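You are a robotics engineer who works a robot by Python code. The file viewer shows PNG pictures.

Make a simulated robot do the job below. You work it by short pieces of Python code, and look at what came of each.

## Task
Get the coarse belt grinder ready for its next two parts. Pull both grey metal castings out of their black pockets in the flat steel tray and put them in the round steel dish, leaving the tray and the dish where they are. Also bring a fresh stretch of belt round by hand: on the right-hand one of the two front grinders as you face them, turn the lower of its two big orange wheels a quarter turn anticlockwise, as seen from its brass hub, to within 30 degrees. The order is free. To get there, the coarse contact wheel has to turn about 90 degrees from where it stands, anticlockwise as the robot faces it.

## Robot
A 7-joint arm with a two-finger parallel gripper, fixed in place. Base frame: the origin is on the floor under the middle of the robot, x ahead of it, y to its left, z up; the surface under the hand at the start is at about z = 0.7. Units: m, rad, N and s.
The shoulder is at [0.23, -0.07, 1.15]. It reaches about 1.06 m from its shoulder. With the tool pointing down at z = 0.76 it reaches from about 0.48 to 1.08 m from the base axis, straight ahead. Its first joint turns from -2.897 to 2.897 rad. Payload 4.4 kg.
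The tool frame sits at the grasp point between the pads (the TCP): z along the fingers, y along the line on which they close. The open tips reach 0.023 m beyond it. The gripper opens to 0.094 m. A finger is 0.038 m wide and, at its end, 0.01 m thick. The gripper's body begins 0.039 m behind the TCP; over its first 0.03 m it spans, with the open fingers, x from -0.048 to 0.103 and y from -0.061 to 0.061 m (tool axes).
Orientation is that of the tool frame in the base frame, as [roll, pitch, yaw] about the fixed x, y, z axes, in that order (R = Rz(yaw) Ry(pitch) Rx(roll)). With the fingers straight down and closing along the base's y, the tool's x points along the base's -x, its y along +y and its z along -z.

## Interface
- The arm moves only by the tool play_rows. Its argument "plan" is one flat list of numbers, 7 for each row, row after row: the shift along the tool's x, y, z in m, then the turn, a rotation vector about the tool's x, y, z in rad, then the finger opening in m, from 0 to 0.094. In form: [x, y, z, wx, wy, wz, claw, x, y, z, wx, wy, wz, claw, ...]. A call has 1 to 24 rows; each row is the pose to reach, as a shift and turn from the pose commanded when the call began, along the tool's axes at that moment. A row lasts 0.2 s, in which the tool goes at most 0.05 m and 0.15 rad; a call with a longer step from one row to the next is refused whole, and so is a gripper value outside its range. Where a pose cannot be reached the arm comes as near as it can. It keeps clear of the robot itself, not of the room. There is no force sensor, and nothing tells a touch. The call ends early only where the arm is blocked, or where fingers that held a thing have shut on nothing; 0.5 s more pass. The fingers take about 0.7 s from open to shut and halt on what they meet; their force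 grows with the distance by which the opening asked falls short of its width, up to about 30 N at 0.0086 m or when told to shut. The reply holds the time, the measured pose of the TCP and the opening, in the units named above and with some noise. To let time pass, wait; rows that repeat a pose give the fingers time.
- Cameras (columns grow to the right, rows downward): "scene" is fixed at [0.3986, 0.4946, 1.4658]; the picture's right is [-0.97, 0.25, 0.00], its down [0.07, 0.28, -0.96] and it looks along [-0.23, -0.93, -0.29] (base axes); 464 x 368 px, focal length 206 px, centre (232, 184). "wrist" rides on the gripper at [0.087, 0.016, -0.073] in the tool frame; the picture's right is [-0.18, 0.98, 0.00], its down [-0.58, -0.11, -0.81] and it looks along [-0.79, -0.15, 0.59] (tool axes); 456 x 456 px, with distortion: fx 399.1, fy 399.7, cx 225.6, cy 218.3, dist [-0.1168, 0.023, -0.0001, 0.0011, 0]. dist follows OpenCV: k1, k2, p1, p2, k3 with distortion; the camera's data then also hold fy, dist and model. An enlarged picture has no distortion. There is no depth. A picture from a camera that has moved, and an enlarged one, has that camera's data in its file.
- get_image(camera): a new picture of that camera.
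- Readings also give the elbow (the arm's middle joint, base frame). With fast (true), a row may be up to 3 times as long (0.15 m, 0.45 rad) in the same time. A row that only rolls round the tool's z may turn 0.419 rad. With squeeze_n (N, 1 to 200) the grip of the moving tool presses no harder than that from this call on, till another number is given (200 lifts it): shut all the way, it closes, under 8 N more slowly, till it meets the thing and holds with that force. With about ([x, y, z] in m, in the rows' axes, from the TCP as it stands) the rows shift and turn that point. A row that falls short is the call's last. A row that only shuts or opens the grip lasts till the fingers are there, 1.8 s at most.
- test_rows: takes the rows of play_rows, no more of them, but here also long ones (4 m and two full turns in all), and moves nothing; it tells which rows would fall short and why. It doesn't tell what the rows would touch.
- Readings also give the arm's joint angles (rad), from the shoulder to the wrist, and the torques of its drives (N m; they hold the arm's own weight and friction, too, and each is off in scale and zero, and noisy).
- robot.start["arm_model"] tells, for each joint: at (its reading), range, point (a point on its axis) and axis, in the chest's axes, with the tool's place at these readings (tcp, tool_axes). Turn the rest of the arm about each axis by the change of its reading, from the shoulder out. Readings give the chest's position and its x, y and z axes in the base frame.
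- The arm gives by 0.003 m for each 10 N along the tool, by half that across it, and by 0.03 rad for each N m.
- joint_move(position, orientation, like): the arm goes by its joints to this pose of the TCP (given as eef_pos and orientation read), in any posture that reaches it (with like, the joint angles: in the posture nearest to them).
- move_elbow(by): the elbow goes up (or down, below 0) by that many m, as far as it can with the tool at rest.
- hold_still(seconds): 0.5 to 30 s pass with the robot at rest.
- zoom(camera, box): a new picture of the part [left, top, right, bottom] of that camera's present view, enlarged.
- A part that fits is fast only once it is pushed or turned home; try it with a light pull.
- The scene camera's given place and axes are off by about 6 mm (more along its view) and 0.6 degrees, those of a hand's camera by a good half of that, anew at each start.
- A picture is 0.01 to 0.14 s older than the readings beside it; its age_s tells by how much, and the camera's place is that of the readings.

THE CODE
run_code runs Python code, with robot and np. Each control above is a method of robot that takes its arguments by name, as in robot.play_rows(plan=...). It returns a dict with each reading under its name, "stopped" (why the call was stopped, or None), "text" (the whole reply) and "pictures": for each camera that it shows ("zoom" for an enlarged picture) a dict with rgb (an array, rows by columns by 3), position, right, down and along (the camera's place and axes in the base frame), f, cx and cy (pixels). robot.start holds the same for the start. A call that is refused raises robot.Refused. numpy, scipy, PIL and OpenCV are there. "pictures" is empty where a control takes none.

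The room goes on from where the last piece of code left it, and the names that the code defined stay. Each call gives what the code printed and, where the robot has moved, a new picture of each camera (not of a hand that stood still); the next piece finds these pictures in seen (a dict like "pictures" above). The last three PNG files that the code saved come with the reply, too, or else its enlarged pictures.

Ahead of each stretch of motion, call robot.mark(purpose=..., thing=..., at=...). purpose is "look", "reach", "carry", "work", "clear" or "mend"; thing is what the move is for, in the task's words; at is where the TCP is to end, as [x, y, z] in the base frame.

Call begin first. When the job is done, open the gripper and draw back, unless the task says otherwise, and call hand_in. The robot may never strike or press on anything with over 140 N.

Request:
begin()

```text
The code runs in /workdir/runs/start0.
time_s: 0.0
eef_pos: [0.4079, -0.328, 1.4272]
orientation: [3.141, 0.001, 3.14]
opening: 0.094
joint angles: [0.777, -0.318, -0.136, 1.99, -0.044, 1.466, -0.904]
joint torques: [-0.16, -3.76, 0.07, -12.64, -0.05, 0.19, 0.15]
elbow: [0.15, -0.0014, 1.6052]
chest position: [0.2306, -0.0005, 1.1486]
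chest axes: [[1.0, 0.0002, -0.0008], [-0.0002, 1.0, 0.0004], [0.0008, -0.0004, 1.0]]
at 0 s; pictures: scene, wrist
```

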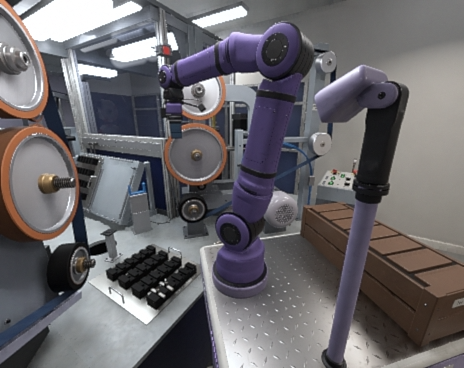

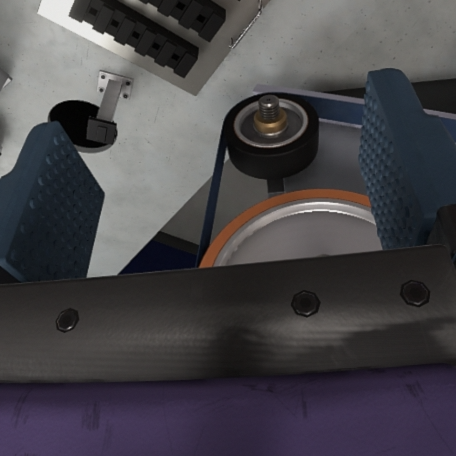

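```python
s=robot.start
for k,v in s.items():
    if k!='pictures': print(k,v)
for c,p in s['pictures'].items():
    print(c,{k:v for k,v in p.items() if k!='rgb'})
from PIL import Image
def save(p,name,sc=1):
    im=Image.fromarray(np.asarray(p['rgb']).astype(np.uint8))
    if sc!=1: im=im.resize((int(im.width*sc),int(im.height*sc)),Image.LANCZOS)
    im.save(name)
save(s['pictures']['scene'],'sc.png',2.5)
z1=robot.zoom(camera='scene',box=[70,210,210,330])['pictures']['zoom']
print({k:v for k,v in z1.items() if k!='rgb'}, z1['rgb'].shape)
save(z1,'z1.png',2)
z2=robot.zoom(camera='scene',box=[140,110,260,230])['pictures']['zoom']
save(z2,'z2.png',2)
```

```text
stopped None
text time_s: 0.0
eef_pos: [0.4079, -0.328, 1.4272]
orientation: [3.141, 0.001, 3.14]
opening: 0.094
joint angles: [0.777, -0.318, -0.136, 1.99, -0.044, 1.466, -0.904]
joint torques: [-0.16, -3.76, 0.07, -12.64, -0.05, 0.19, 0.15]
elbow: [0.15, -0.0014, 1.6052]
chest position: [0.2306, -0.0005, 1.1486]
chest axes: [[1.0, 0.0002, -0.0008], [-0.0002, 1.0, 0.0004], [0.0008, -0.0004, 1.0]]
time_s 0.0
eef_pos [0.4079, -0.328, 1.4272]
orientation [3.141, 0.001, 3.14]
opening 0.094
joint angles [0.777, -0.318, -0.136, 1.99, -0.044, 1.466, -0.904]
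joint torques [-0.16, -3.76, 0.07, -12.64, -0.05, 0.19, 0.15]
elbow [0.15, -0.0014, 1.6052]
chest position [0.2306, -0.0005, 1.1486]
chest axes [[1.0, 0.0002, -0.0008], [-0.0002, 1.0, 0.0004], [0.0008, -0.0004, 1.0]]
arm_model {'at': [0.77754, -0.31695, -0.13683, 1.98898, -0.04276, 1.46695, -0.90338], 'range': [[-2.86234, 2.86234], [-1.46608, 2.05949], [-2.56563, 2.56563], [0.03491, 2.56563], [-2.86234, 2.86234], [-2.00713, 2.00713], [-3.00197, 3.00197]], 'point': [[-0.0008, -0.0696, -0.1595], [-0.0009, -0.0695, 0.0005], [-0.0321, -0.0389, 0.1334], [-0.0809, 0.0009, 0.4565], [0.0019, -0.1069, 0.4845], [0.1751, -0.3266, 0.4556], [0.1751, -0.3267, 0.3856]], 'axis': [[0.0008, -0.0004, -1.0], [0.7015, 0.7127, 0.0003], [-0.223, 0.2191, 0.9499], [0.7873, 0.6151, 0.0429], [0.6158, -0.7811, -0.1028], [0.7853, 0.6191, 0.0004], [0.0008, -0.0004, -1.0]], 'slides': [False, False, False, False, False, False, False], 'tcp': [0.1752, -0.3267, 0.2786], 'tool_axes': [[-1.0, -0.0002, -0.0008], [-0.0002, 1.0, -0.0004], [0.0008, -0.0004, -1.0]]}
scene {'position': array([0.3986, 0.4946, 1.4658]), 'right': array([-0.9694,  0.2454,  0.    ]), 'down': array([ 0.0712,  0.2813, -0.957 ]), 'along': array([-0.2348, -0.9277, -0.2902]), 'f': 206.5, 'cx': 232.0, 'cy': 184.0, 'age_s': 0.038}
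wrist {'position': array([ 0.3196, -0.3109,  1.5004]), 'right': array([1.817e-01, 9.834e-01, 2.000e-04]), 'down': array([ 0.5818, -0.1077,  0.8062]), 'along': array([ 0.7928, -0.1464, -0.5917]), 'f': 399.1, 'cx': 225.6, 'cy': 218.3, 'fy': 399.7, 'dist': array([-1.168e-01,  2.300e-02, -1.000e-04,  1.100e-03,  0.000e+00]), 'model': 'radial', 'age_s': 0.041}
{'position': array([0.3986, 0.4946, 1.4658]), 'right': array([-0.9694,  0.2454,  0.    ]), 'down': array([ 0.0712,  0.2813, -0.957 ]), 'along': array([-0.2348, -0.9277, -0.2902]), 'f': 633.3, 'cx': 514.1, 'cy': -79.7, 'age_s': 0.038} (368, 464, 3)
at 0 s; pictures: sc.png, z1.png, z2.png
```

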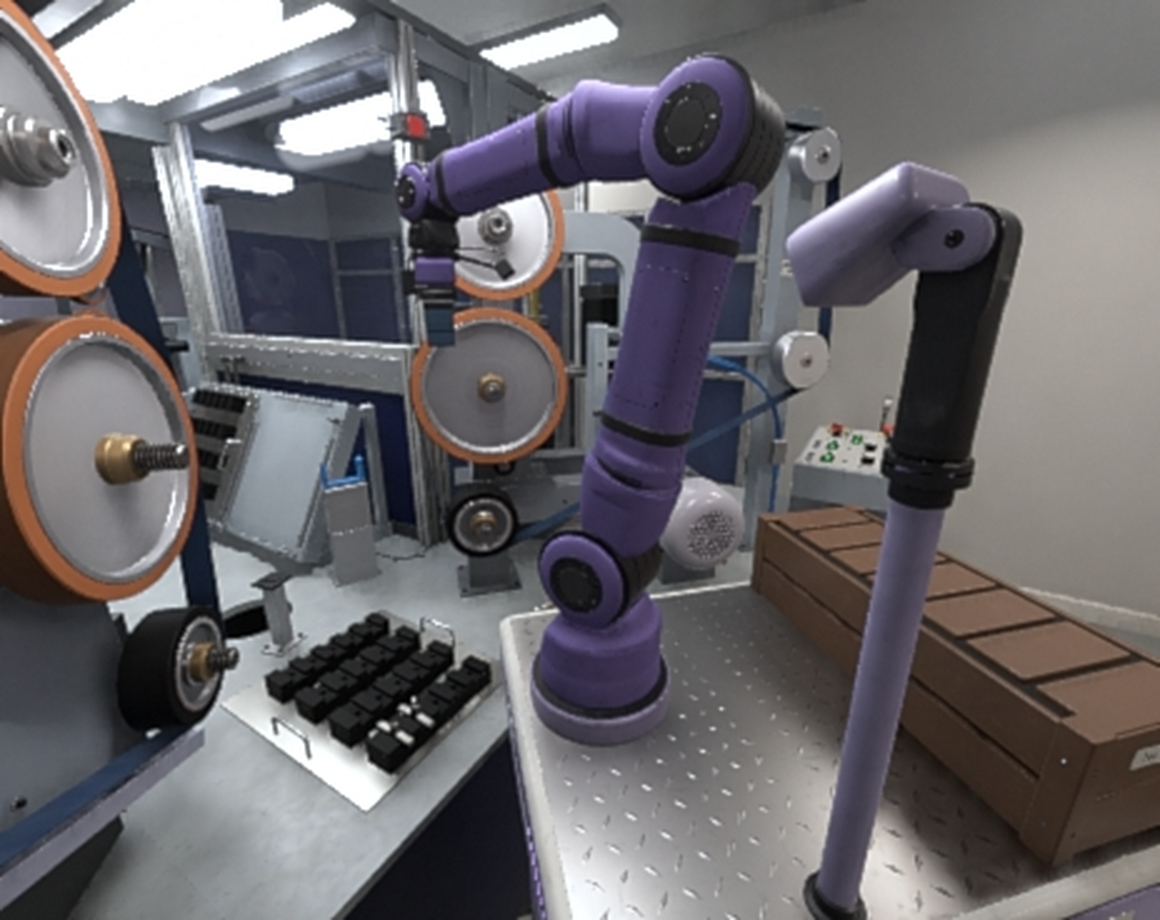

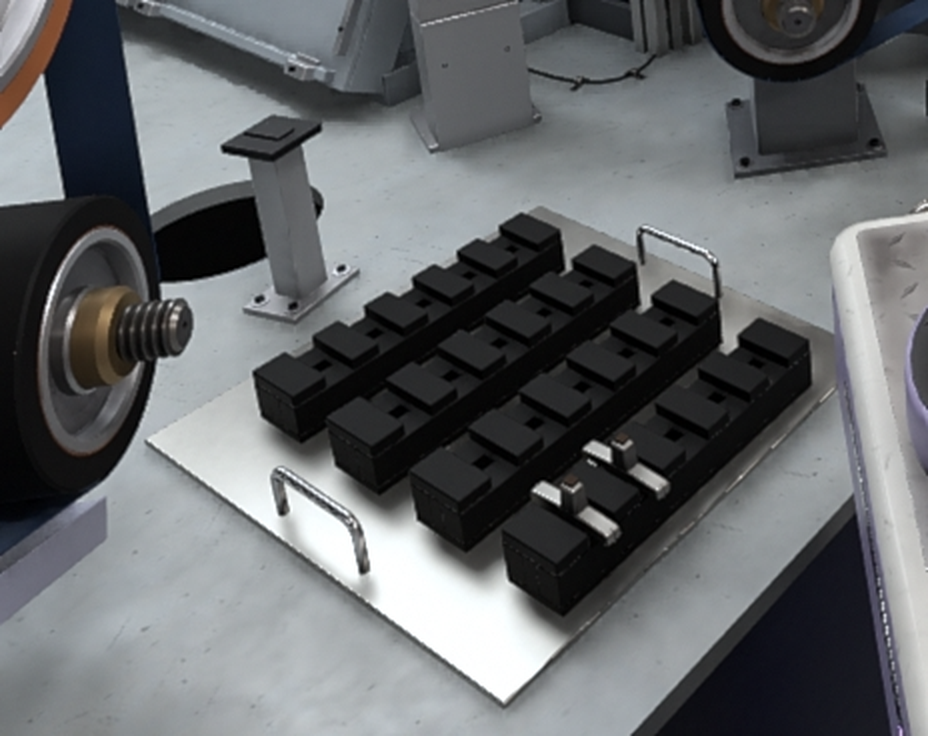

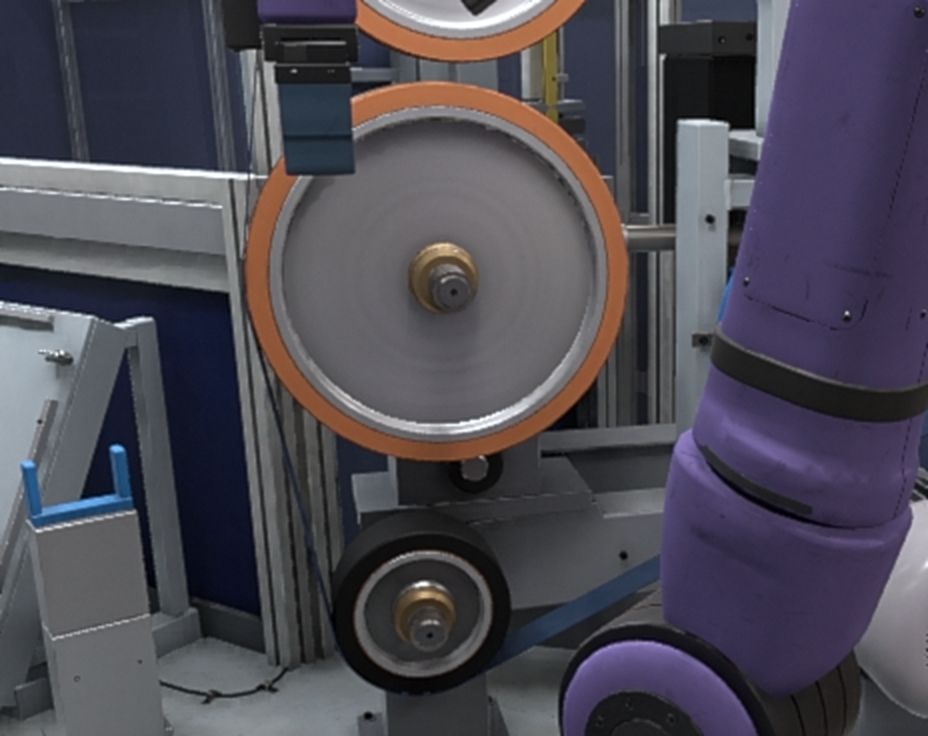

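```python
def Z(cam,box,name,sc=2):
    z=robot.zoom(camera=cam,box=box)['pictures']['zoom']; save(z,name,sc); return z
zc=Z('scene',[140,265,190,305],'z1.png')
zd=Z('scene',[70,220,130,268],'z2.png')
zw=Z('wrist',[0,0,228,228],'z3.png')
```

```text
at 0 s; pictures: z1.png, z2.png, z3.png
```

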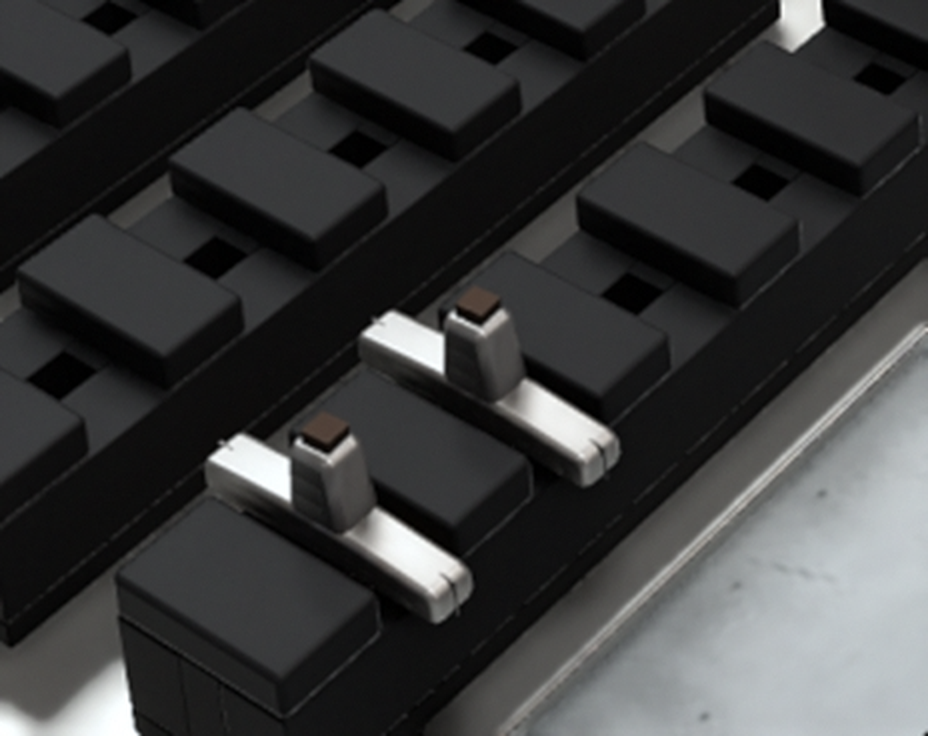

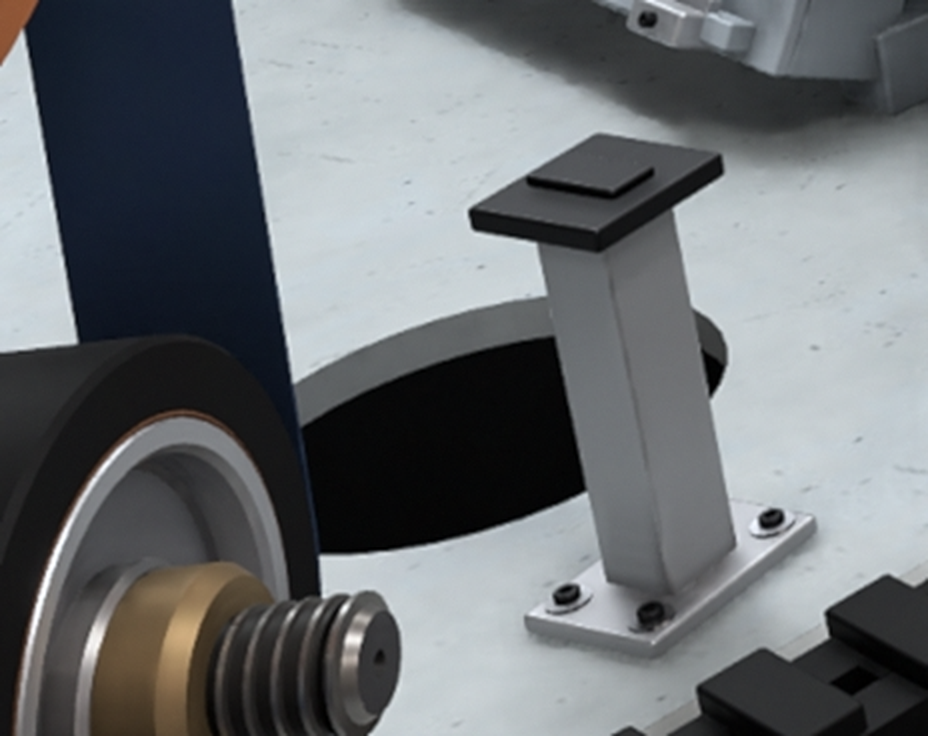

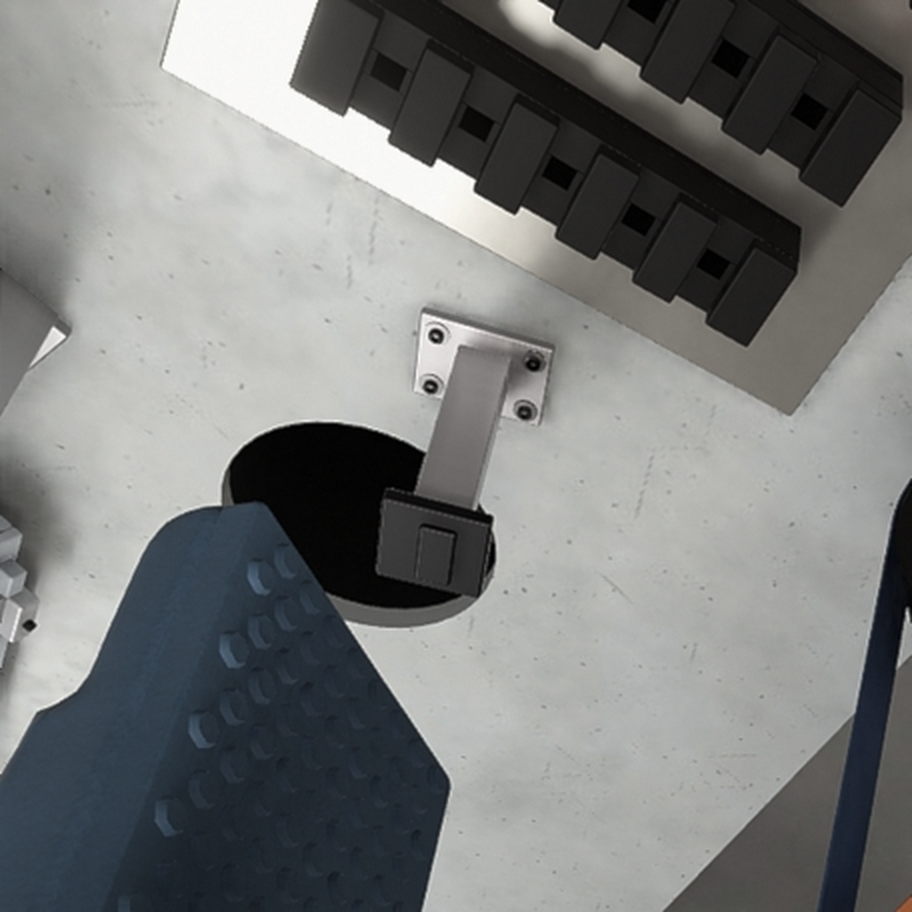

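```python
import cv2
from scipy.spatial.transform import Rotation as Rot
def ray(p,u,v):
    if p.get('dist') is not None:
        K=np.array([[p['f'],0,p['cx']],[0,p.get('fy',p['f']),p['cy']],[0,0,1.]])
        x,y=cv2.undistortPoints(np.array([[[u,v]]],float),K,np.array(p['dist'],float))[0,0]
    else:
        x=(u-p['cx'])/p['f']; y=(v-p['cy'])/p.get('fy',p['f'])
    d=np.array(p['along'])+x*np.array(p['right'])+y*np.array(p['down'])
    return np.array(p['position'],float),d/np.linalg.norm(d)
def onz(p,u,v,z):
    o,d=ray(p,u,v); return o+d*(z-o[2])/d[2]
def tri(*obs):
    A=np.zeros((3,3));b=np.zeros(3);R=[]
    for p,u,v in obs:
        o,d=ray(p,u,v);M=np.eye(3)-np.outer(d,d);A+=M;b+=M@o;R.append((o,M))
    X=np.linalg.solve(A,b)
    return X.round(4),[round(float(np.linalg.norm(M@(X-o))),4) for o,M in R]
def proj(p,X):
    X=np.atleast_2d(X)-np.array(p['position'])
    c=np.stack([X@p['right'],X@p['down'],X@p['along']],1)
    if p.get('dist') is not None:
        K=np.array([[p['f'],0,p['cx']],[0,p.get('fy',p['f']),p['cy']],[0,0,1.]])
        return cv2.projectPoints(c,np.zeros(3),np.zeros(3),K,np.array(p['dist'],float))[0][:,0]
    return np.stack([p['cx']+p['f']*c[:,0]/c[:,2],p['cy']+p.get('fy',p['f'])*c[:,1]/c[:,2]],1)
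S0=s['pictures']['scene'];W0=s['pictures']['wrist']
print('tray corner',tri((z1,146/2,441/2),(zw,791/2,414/2)))
print('tray corner',tri((z1,540/2,206/2),(zw,162/2,68/2)))
print('post top',tri((zd,592/2,170/2),(zw,436/2,556/2)))
print('small hub end',tri((zd,379/2,656/2),(W0,269,102)))
za=Z('scene',[0,230,174,368],'z1.png')
zb=Z('scene',[0,100,174,238],'z2.png')
zw2=Z('wrist',[180,50,420,290],'z3.png')
```

```text
tray corner (array([ 0.8811, -0.4869,  0.7098]), [0.0005, 0.0005])
tray corner (array([ 0.6111, -0.7523,  0.7161]), [0.0014, 0.0014])
post top (array([ 0.8121, -0.6607,  0.8843]), [0.0003, 0.0003])
small hub end (array([ 0.7607, -0.3154,  0.9275]), [0.0019, 0.0019])
at 0 s; pictures: z1.png, z2.png, z3.png
```

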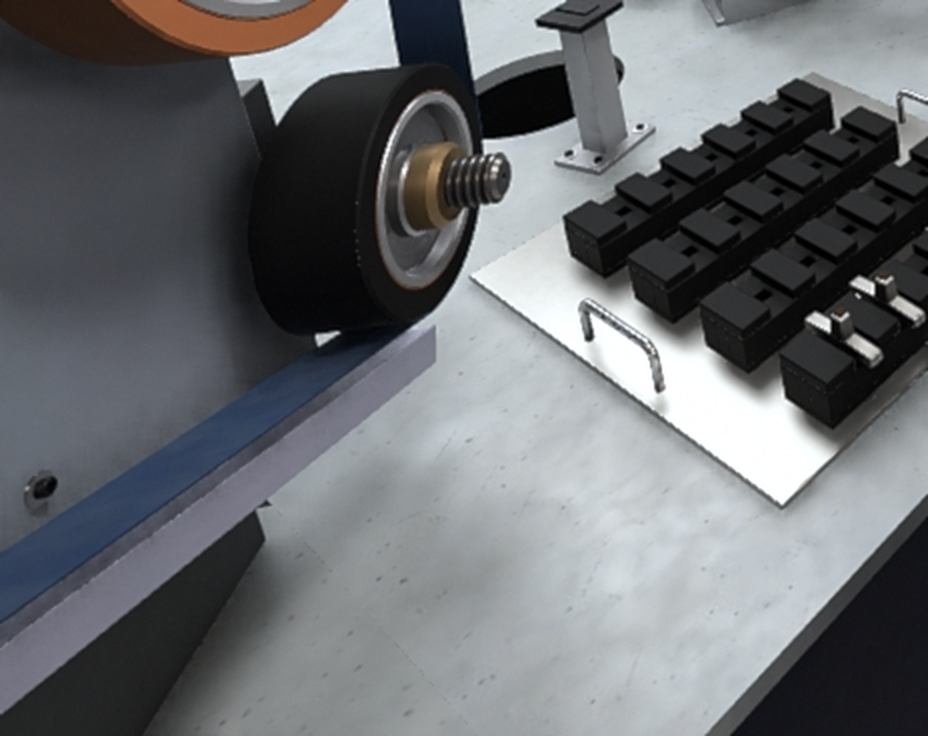

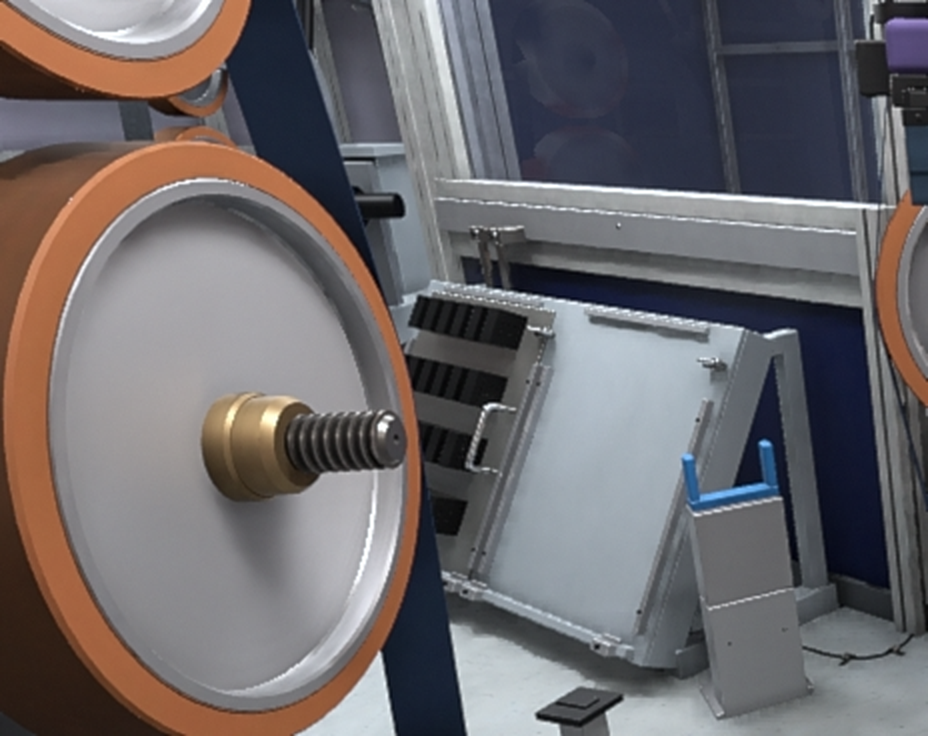

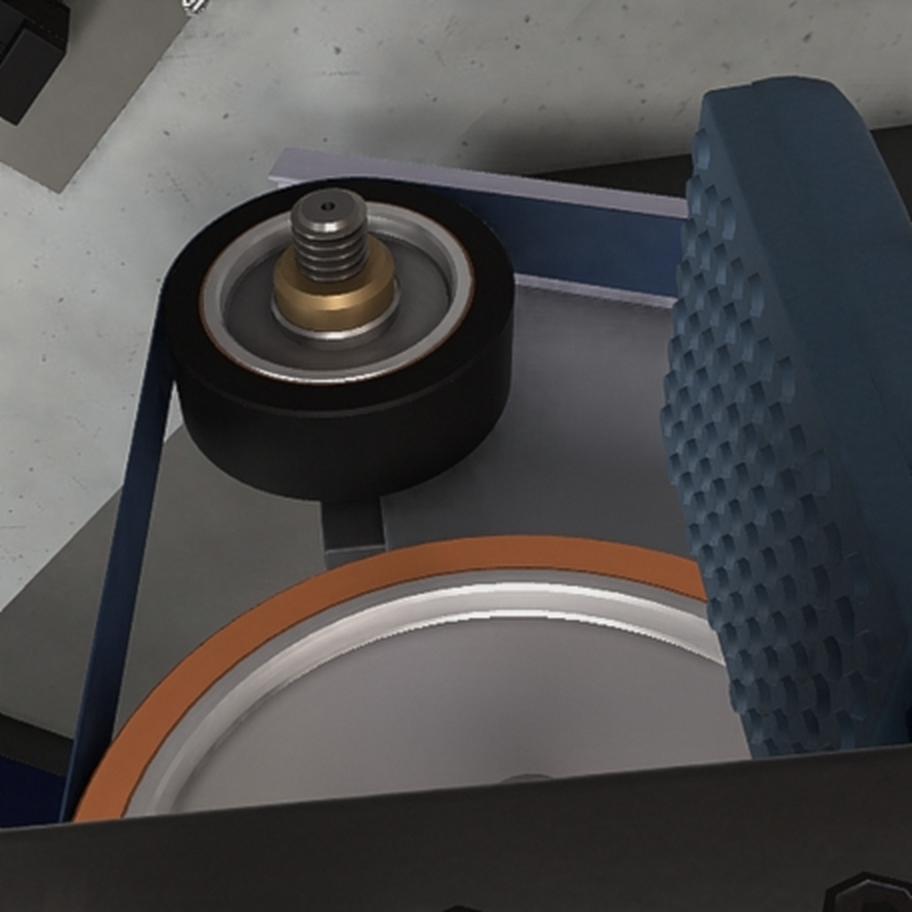

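```python
ze=Z('scene',[170,200,250,264],'z1.png')
zf=Z('scene',[230,130,400,265],'z2.png')
zw3=Z('wrist',[228,0,456,228],'z3.png')
```

```text
at 0 s; pictures: z1.png, z2.png, z3.png
```

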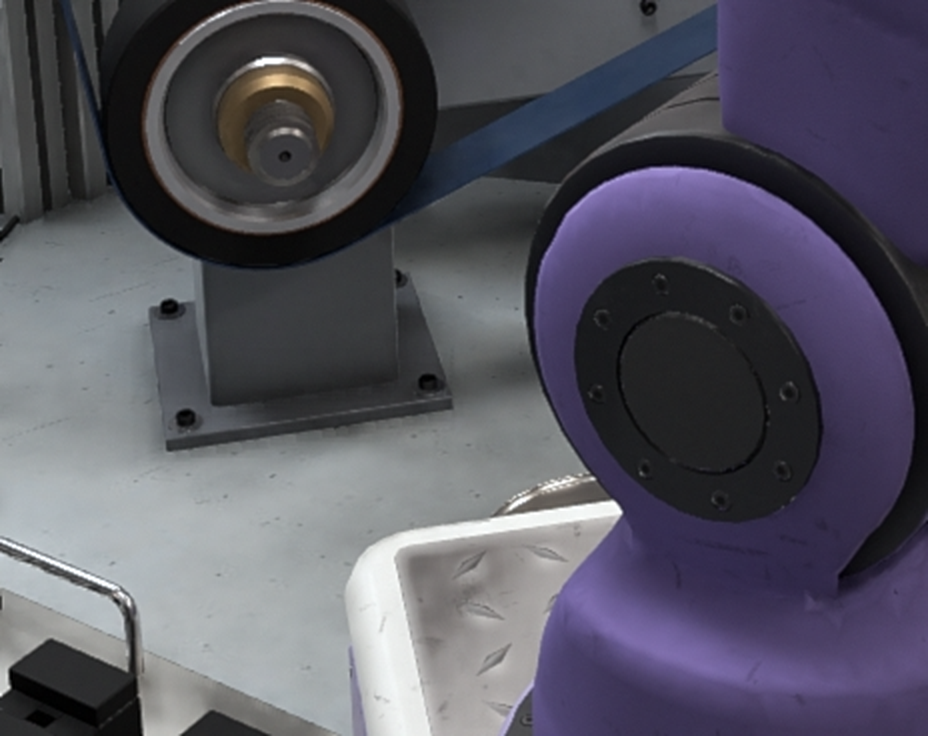

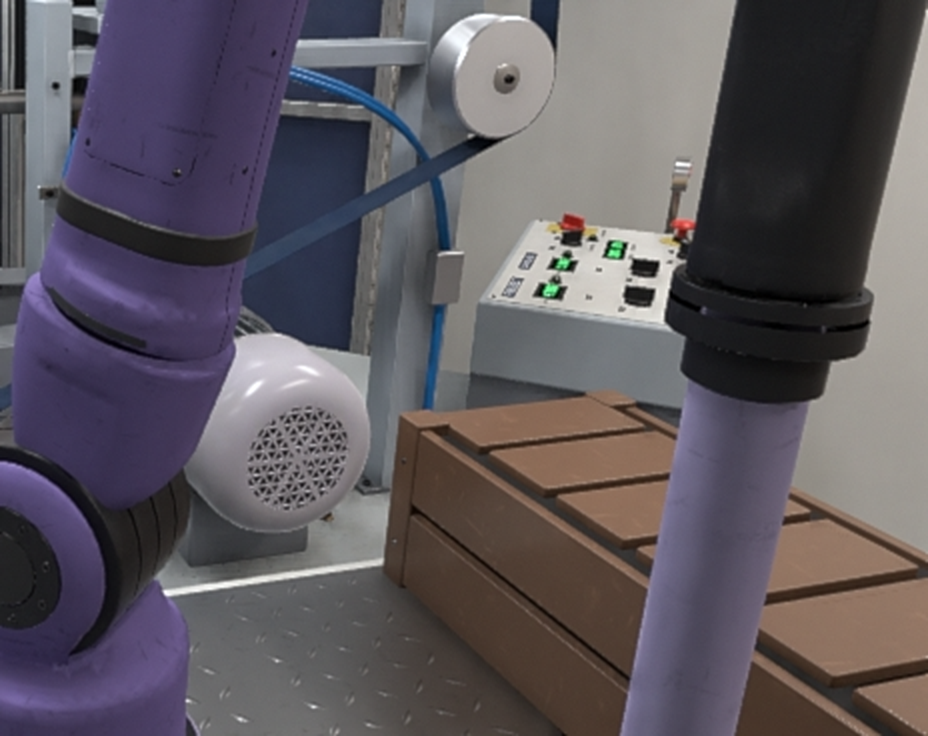

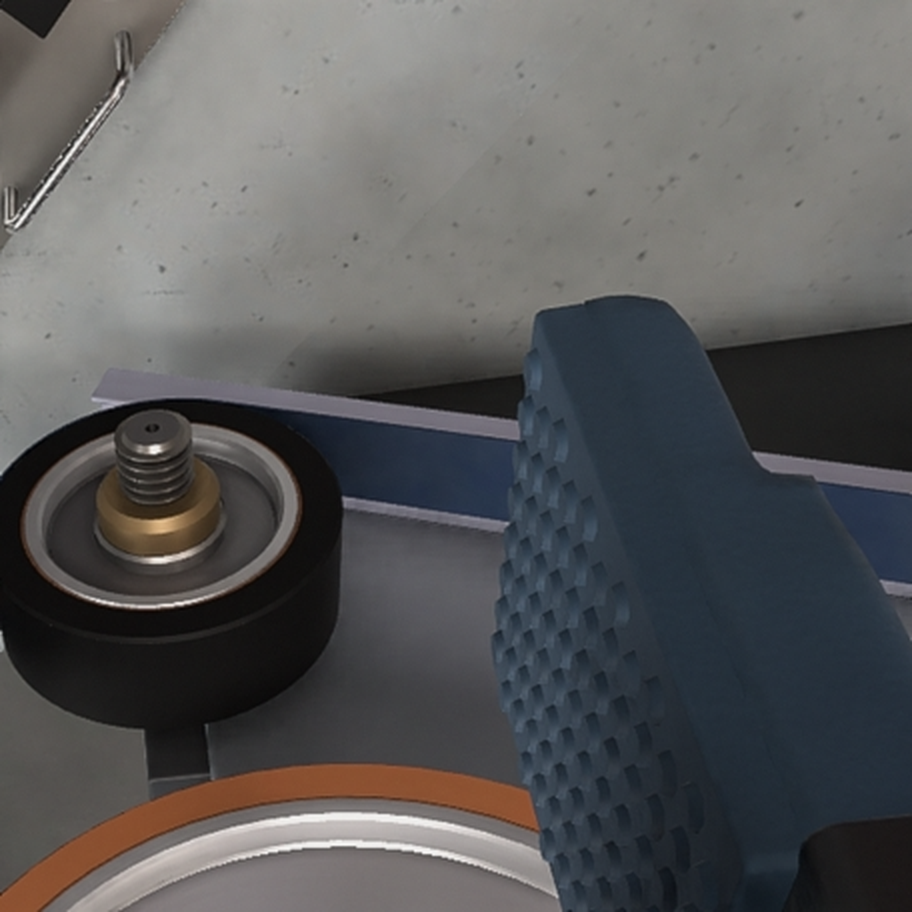

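```python
print('block top',tri((z1,252/2,372/2),(zw,749/2,346/2)))
print('block top',tri((z1,526/2,212/2),(zw,294/2,88/2)))
for uv in [(640,735),(850,505)]: print('edge',onz(z1,uv[0]/2,uv[1]/2,0.708))
print('tray near corner',onz(z1,507/2,704/2,0.712))
print('dish far rim',onz(ze,580/2,476/2,0.74),onz(ze,495/2,514/2,0.74))
print('B small hub end',onz(ze,285/2,156/2,0.9275))
print('B post base',onz(ze,167/2,449/2,0.708),onz(ze,452/2,407/2,0.708))
print('pedestal corner',onz(ze,370/2,550/2,0.98),onz(ze,370/2,550/2,0.95))
for z in (0.78,0.8,0.82):
    print(z,onz(zc,325/2,427/2,z),onz(zc,478/2,300/2,z))
zg=Z('scene',[148,275,178,300],'z1.png')
zh=Z('scene',[160,120,232,190],'z2.png')
zi=Z('scene',[183,144,209,166],'z3.png')
```

```text
block top (array([ 0.7976, -0.4886,  0.7578]), [0.0006, 0.0006])
block top (array([ 0.6116, -0.6671,  0.7637]), [0.0033, 0.0033])
edge [ 0.48692457 -0.13634522  0.708     ]
edge [ 0.34018621 -0.2846949   0.708     ]
tray near corner [ 0.56865546 -0.17472513  0.712     ]
dish far rim [ 0.19098923 -0.63250234  0.74      ] [ 0.24206593 -0.60773939  0.74      ]
B small hub end [ 0.33778779 -0.67982803  0.9275    ]
B post base [ 0.41067646 -0.76943139  0.708     ] [ 0.24240048 -0.77481874  0.708     ]
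pedestal corner [ 0.33961704 -0.23213604  0.98      ] [ 0.33597462 -0.27701476  0.95      ]
0.78 [ 0.53264956 -0.28097986  0.78      ] [ 0.5001127  -0.31400984  0.78      ]
0.8 [ 0.52874027 -0.25836161  0.8       ] [ 0.49715228 -0.29042833  0.8       ]
0.82 [ 0.52483098 -0.23574336  0.82      ] [ 0.49419187 -0.26684683  0.82      ]
at 0 s; pictures: z1.png, z2.png, z3.png
```

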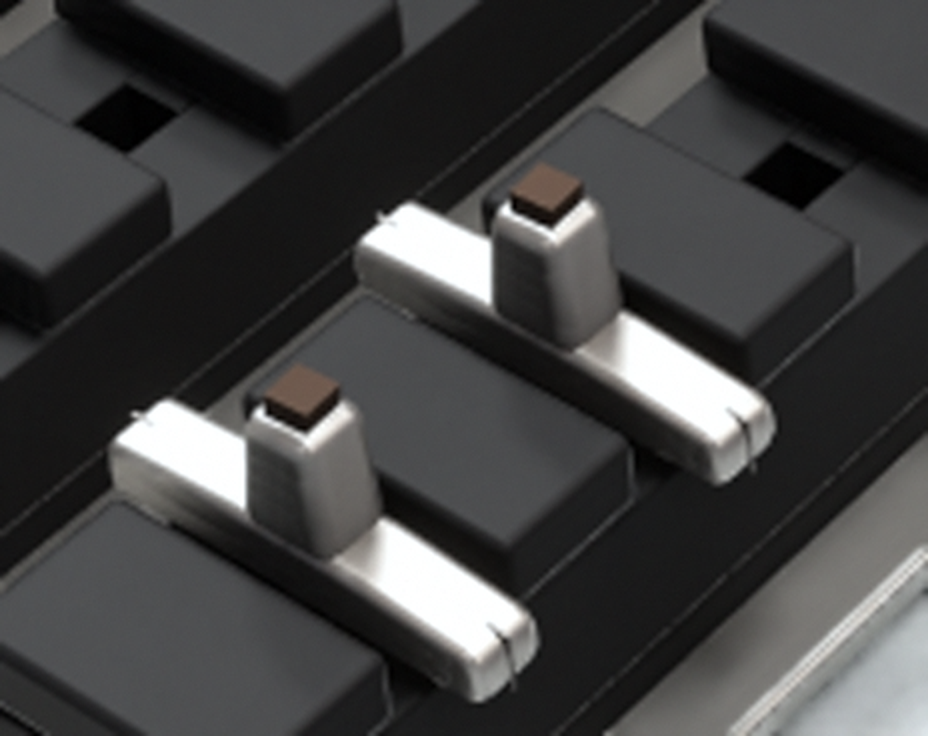

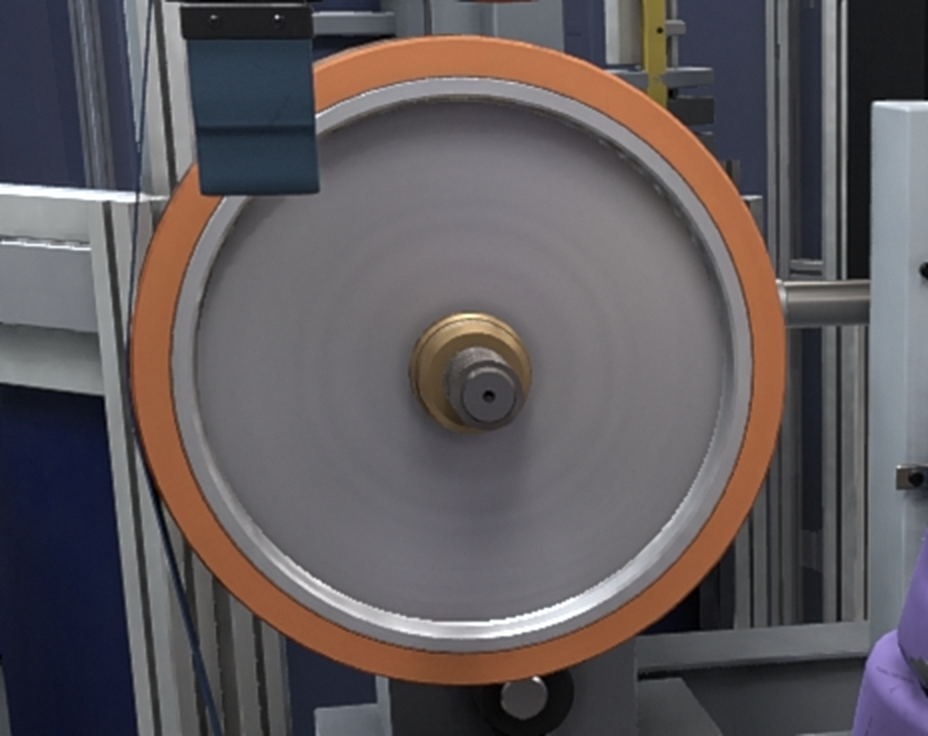

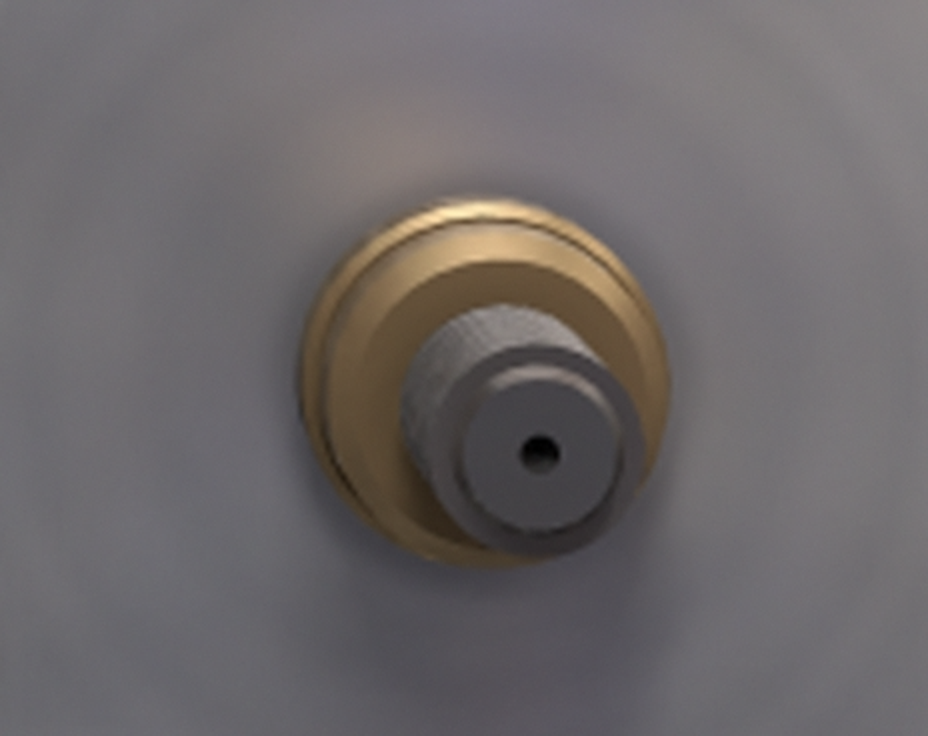

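```python
from scipy.optimize import least_squares
def orange_mask(p):
    a=np.asarray(p['rgb']).astype(float)
    r,g,b=a[...,0],a[...,1],a[...,2]
    return ((r>1.35*g)&(r>1.7*b)&(r>70)).astype(np.uint8)
def inner_pts(p,c,angs,rmin=20,rmax=400):
    m=orange_mask(p); out=[];out2=[]
    for a in angs:
        hit=None
        for r in np.arange(rmin,rmax,0.25):
            u=c[0]+r*np.cos(a);v=c[1]+r*np.sin(a)
            if not(0<=u<m.shape[1] and 0<=v<m.shape[0]): break
            if m[int(v),int(u)] and hit is None: hit=(u,v); out.append(hit)
            if hit is not None and not m[int(v),int(u)]: out2.append((u,v)); break
    return np.array(out),np.array(out2)
def onplane(p,u,v,ax,val):
    o,d=ray(p,u,v); return o+d*(val-o[ax])/d[ax]
pa,pao=inner_pts(zb,(115,220),np.linspace(0,2*np.pi,60),rmin=60)
pw,pwo=inner_pts(zw2,(230,390),np.linspace(np.pi*1.0,np.pi*1.75,30))
def res(q):
    return [np.linalg.norm(onplane(p,u,v,0,q[0])[1:]-q[1:3])-q[3] for p,P in((zb,pa),(zw2,pw)) for u,v in P]
r=least_squares(res,[0.8,-0.2,1.2,0.16],loss='soft_l1',f_scale=0.002);print('A',r.x,np.std(r.fun))
A=r.x
print('outer r',np.median([np.linalg.norm(onplane(zw2,u,v,0,A[0])[1:]-A[1:3]) for u,v in pwo]))
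for n,uv in dict(end=(396,438),thread0=(298,443),brass_step=(245,446),brass0=(225,446),shaft_top=(350,413),shaft_bot=(350,472),brass_top=(248,393),brass_bot=(248,500)).items():
    print(n,onplane(zb,uv[0]/2,uv[1]/2,1,A[1]))
pb,pbo=inner_pts(zh,(232,185),np.linspace(-2.1,3.6,60),rmin=60)
def res(q):
    return [np.linalg.norm(onplane(zh,u,v,1,q[1])[[0,2]]-q[[0,2]])-A[3] for u,v in pb]
r=least_squares(res,[0.3,-0.7,1.2],loss='soft_l1',f_scale=0.002);print('B',r.x,np.std(r.fun))
B=r.x
print('B shaft end',onplane(zi,539/2,452/2,2,B[2]),onplane(zi,539/2,452/2,0,B[0]))
for uv in[(112,440),(168,400),(480,665),(535,620),(358,243),(412,202),(720,445),(773,405)]: print(onz(zg,uv[0]/2,uv[1]/2,0.76))
print(proj(S0,W0['position'])*2.5)
zj=Z('scene',[150,70,225,145],'z1.png')
```

```text
A [ 0.81032123 -0.27043533  1.27565582  0.16286681] 0.0028441574635961553
outer r 0.18132369367239623
end [ 0.7443293  -0.27043533  1.27311747]
thread0 [ 0.79627408 -0.27043533  1.27367754]
brass_step [ 0.82363314 -0.27043533  1.27378832]
brass0 [ 0.83366359 -0.27043533  1.27452991]
shaft_top [ 0.76547489 -0.27043533  1.29059298]
shaft_bot [ 0.77302095 -0.27043533  1.25319471]
brass_top [ 0.81493366 -0.27043533  1.30622849]
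brass_bot [ 0.82962205 -0.27043533  1.23971185]
B [ 0.30218197 -0.74131059  1.27113847] 0.0006389952546206443
B shaft end [ 0.29905231 -0.6685204   1.27113847] [ 0.30218197 -0.63195336  1.27725838]
[ 0.56283613 -0.30010946  0.76      ]
[ 0.55561057 -0.30619409  0.76      ]
[ 0.50727232 -0.24380282  0.76      ]
[ 0.50011732 -0.25014403  0.76      ]
[ 0.5305486  -0.33219528  0.76      ]
[ 0.52306633 -0.3391021   0.76      ]
[ 0.47521779 -0.27694895  0.76      ]
[ 0.46772357 -0.28294958  0.76      ]
[[497.28811243 278.76301222]]
at 0 s; pictures: z1.png
```

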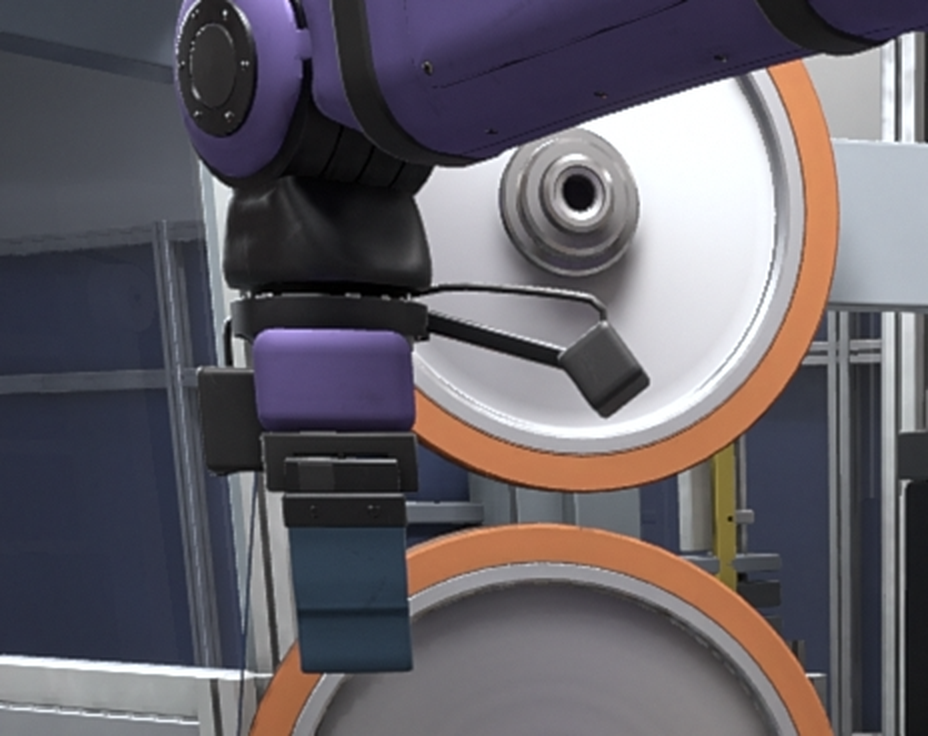

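```python
from scipy.spatial.transform import Slerp
from scipy.interpolate import CubicSpline, PchipInterpolator
def Rdown(yaw):  # yaw 0 = start orientation; camera looks along yaw
    return Rot.from_euler('z',yaw,degrees=True)*Rot.from_matrix(np.diag([-1.,1,-1]))
cmd=dict(p=np.array(s['eef_pos'],float),R=Rot.from_euler('xyz',s['orientation']),g=0.094)
def torows(poses):
    rows=[]
    for p,R,g in poses:
        rows+=list(cmd['R'].inv().apply(np.array(p)-cmd['p']))+list((cmd['R'].inv()*R).as_rotvec())+[float(np.clip(g,0,0.094))]
    return [float(x) for x in rows]
def prof(n,ramp=0.3):
    t=(np.arange(n)+0.5)/n
    v=np.minimum(1,np.minimum(t,1-t)/ramp)
    return np.cumsum(v)/v.sum()
def bez(P,t):
    P=[np.array(x,float) for x in P]
    while len(P)>1: P=[(1-t)*a+t*b for a,b in zip(P[:-1],P[1:])]
    return P[0]
def path(p,R=None,g=None,n=10,via=(),ramp=0.3,start=None):
    st=start or (cmd['p'],cmd['R'],cmd['g'])
    R=st[1] if R is None else R; g=st[2] if g is None else g
    sl=Slerp([0,1],Rot.concatenate([st[1],R]))
    return [(bez([st[0],*via,p],t),sl(min(t,1)),st[2]+(g-st[2])*t) for t in prof(n,ramp)]
def steps(poses):
    P=[(cmd['p'],cmd['R'],0)]+list(poses)
    return max(np.linalg.norm(a[0]-b[0]) for a,b in zip(P,P[1:])),max((a[1].inv()*b[1]).magnitude() for a,b in zip(P,P[1:]))
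def test(poses):
    print('steps',steps(poses)); print(robot.test_rows(plan=torows(poses))['text'])
def play(poses,**k):
    global last
    last=robot.play_rows(plan=torows(poses),**k)
    print(last['text'])
    p,R,g=poses[-1]
    Rm=Rot.from_euler('xyz',last['orientation'])
    print('err',(np.array(last['eef_pos'])-p).round(4),(Rm*R.inv()).as_rotvec().round(4),'stopped',last['stopped'])
    if last['stopped'] is None: cmd.update(p=np.array(p,float),R=R,g=g)
    else: cmd.update(p=np.array(last['eef_pos']),R=Rm,g=g)
    return last
AM=s['arm_model'];CH=np.array(s['chest position']);CA=np.array(s['chest axes']).T
def fk(q):
    R=np.eye(3);t=np.zeros(3);pts=[]
    for i in range(7):
        a=np.array(AM['axis'][i]);a=a/np.linalg.norm(a);p=np.array(AM['point'][i])
        pts.append(CH+CA@(R@p+t))
        Ri=Rot.from_rotvec(a*(q[i]-AM['at'][i])).as_matrix()
        t=t+R@(p-Ri@p);R=R@Ri
    return CH+CA@(R@np.array(AM['tcp'])+t),CA@R@np.array(AM['tool_axes']).T,np.array(pts)
q=np.array(AM['at']);q[3]=2.5656;pts=fk(q)[2];print('min wrist dist',np.linalg.norm(pts[5]-pts[1]))
C1=np.array([0.5315,-0.275]);C2=np.array([0.499,-0.308])
P1=path([*C1,1.04],Rdown(-135),0.06,n=22,ramp=0.25)
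test(P1)
```

```text
min wrist dist 0.33411064012696307
steps (np.float64(0.024773570536480122), 0.14231112640037735)
every row is in reach
at 0 s; pictures: scene, wrist
```

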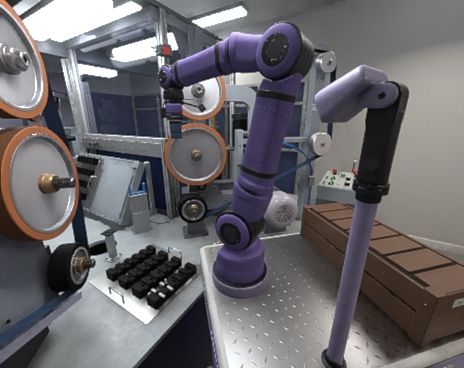

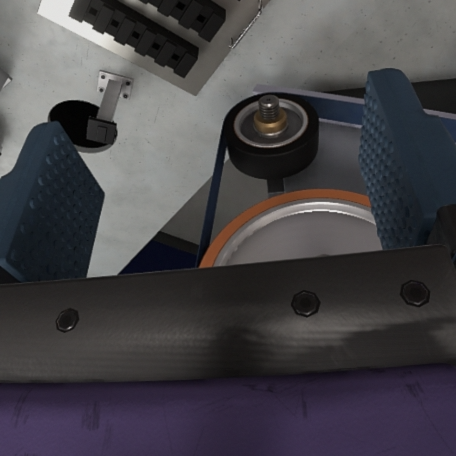

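```python
def Zavg(cam,box,n=6):
    L=[robot.zoom(camera=cam,box=box)['pictures']['zoom'] for _ in range(n)]
    z=dict(L[0]); z['rgb']=np.mean([np.asarray(l['rgb'],float) for l in L],0); return z
refW=Zavg('scene',[160,120,232,190],8)
refH=Zavg('scene',[183,144,209,166],4)
robot.mark(purpose='reach',thing='first grey metal casting',at=[*C1,0.785])
P1=path([*C1,1.04],Rdown(-135),0.08,n=22,ramp=0.25)
play(P1);
```

```text
time_s: 5.5
eef_pos: [0.5296, -0.275, 1.0406]
orientation: [-3.14, 0.002, 0.788]
opening: 0.081
joint angles: [0.721, 0.283, 0.136, 2.482, -0.106, 0.384, 1.861]
joint torques: [-0.17, -16.87, -0.03, -6.2, 0.06, 0.15, 0.1]
elbow: [0.3645, -0.1787, 1.5821]
joints allow a turn about the tool's z of: [2.443, -5.934]
chest position: [0.231, -0.0008, 1.1486]
chest axes: [[1.0, 0.0, -0.0011], [0.0, 1.0, 0.0006], [0.0011, -0.0006, 1.0]]
err [-0.0019  0.      0.0006] [-0.0003  0.0025  0.0026] stopped None
at 6 s; pictures: scene, wrist, 028_zoom.png, 029_zoom.png, 030_zoom.png
```

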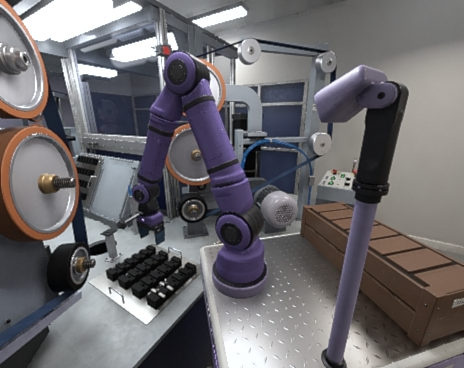

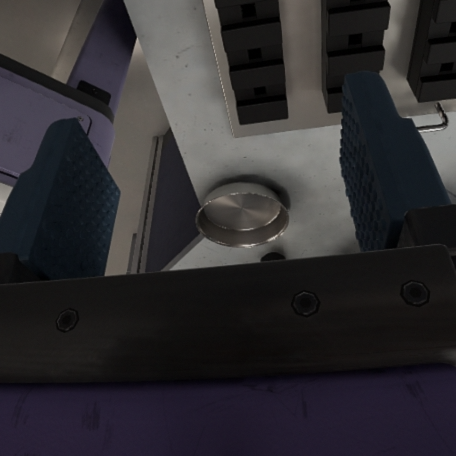

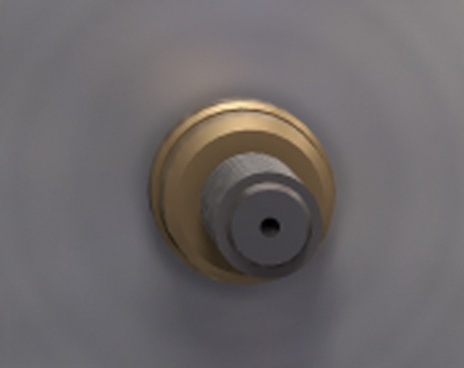

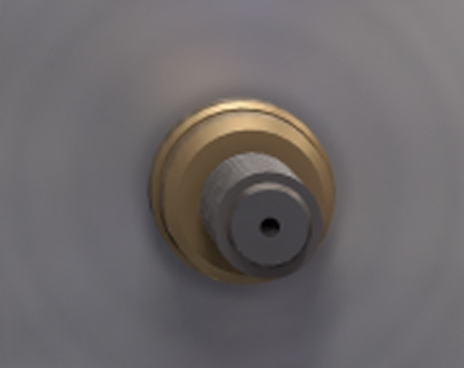

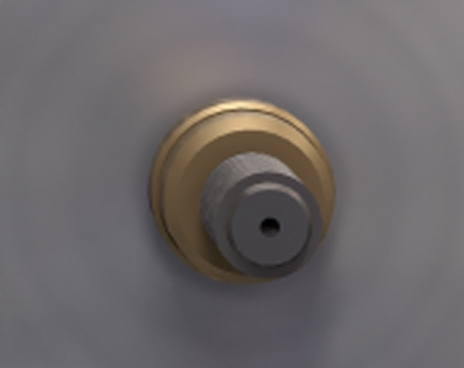

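```python
W1=seen['wrist']
wd=Z('wrist',[180,150,310,280],'z1.png')
wt=Z('wrist',[190,0,400,210],'z2.png')
sd=Z('scene',[200,230,232,255],'z3.png')
```

```text
at 6 s; pictures: z1.png, z2.png, z3.png
```

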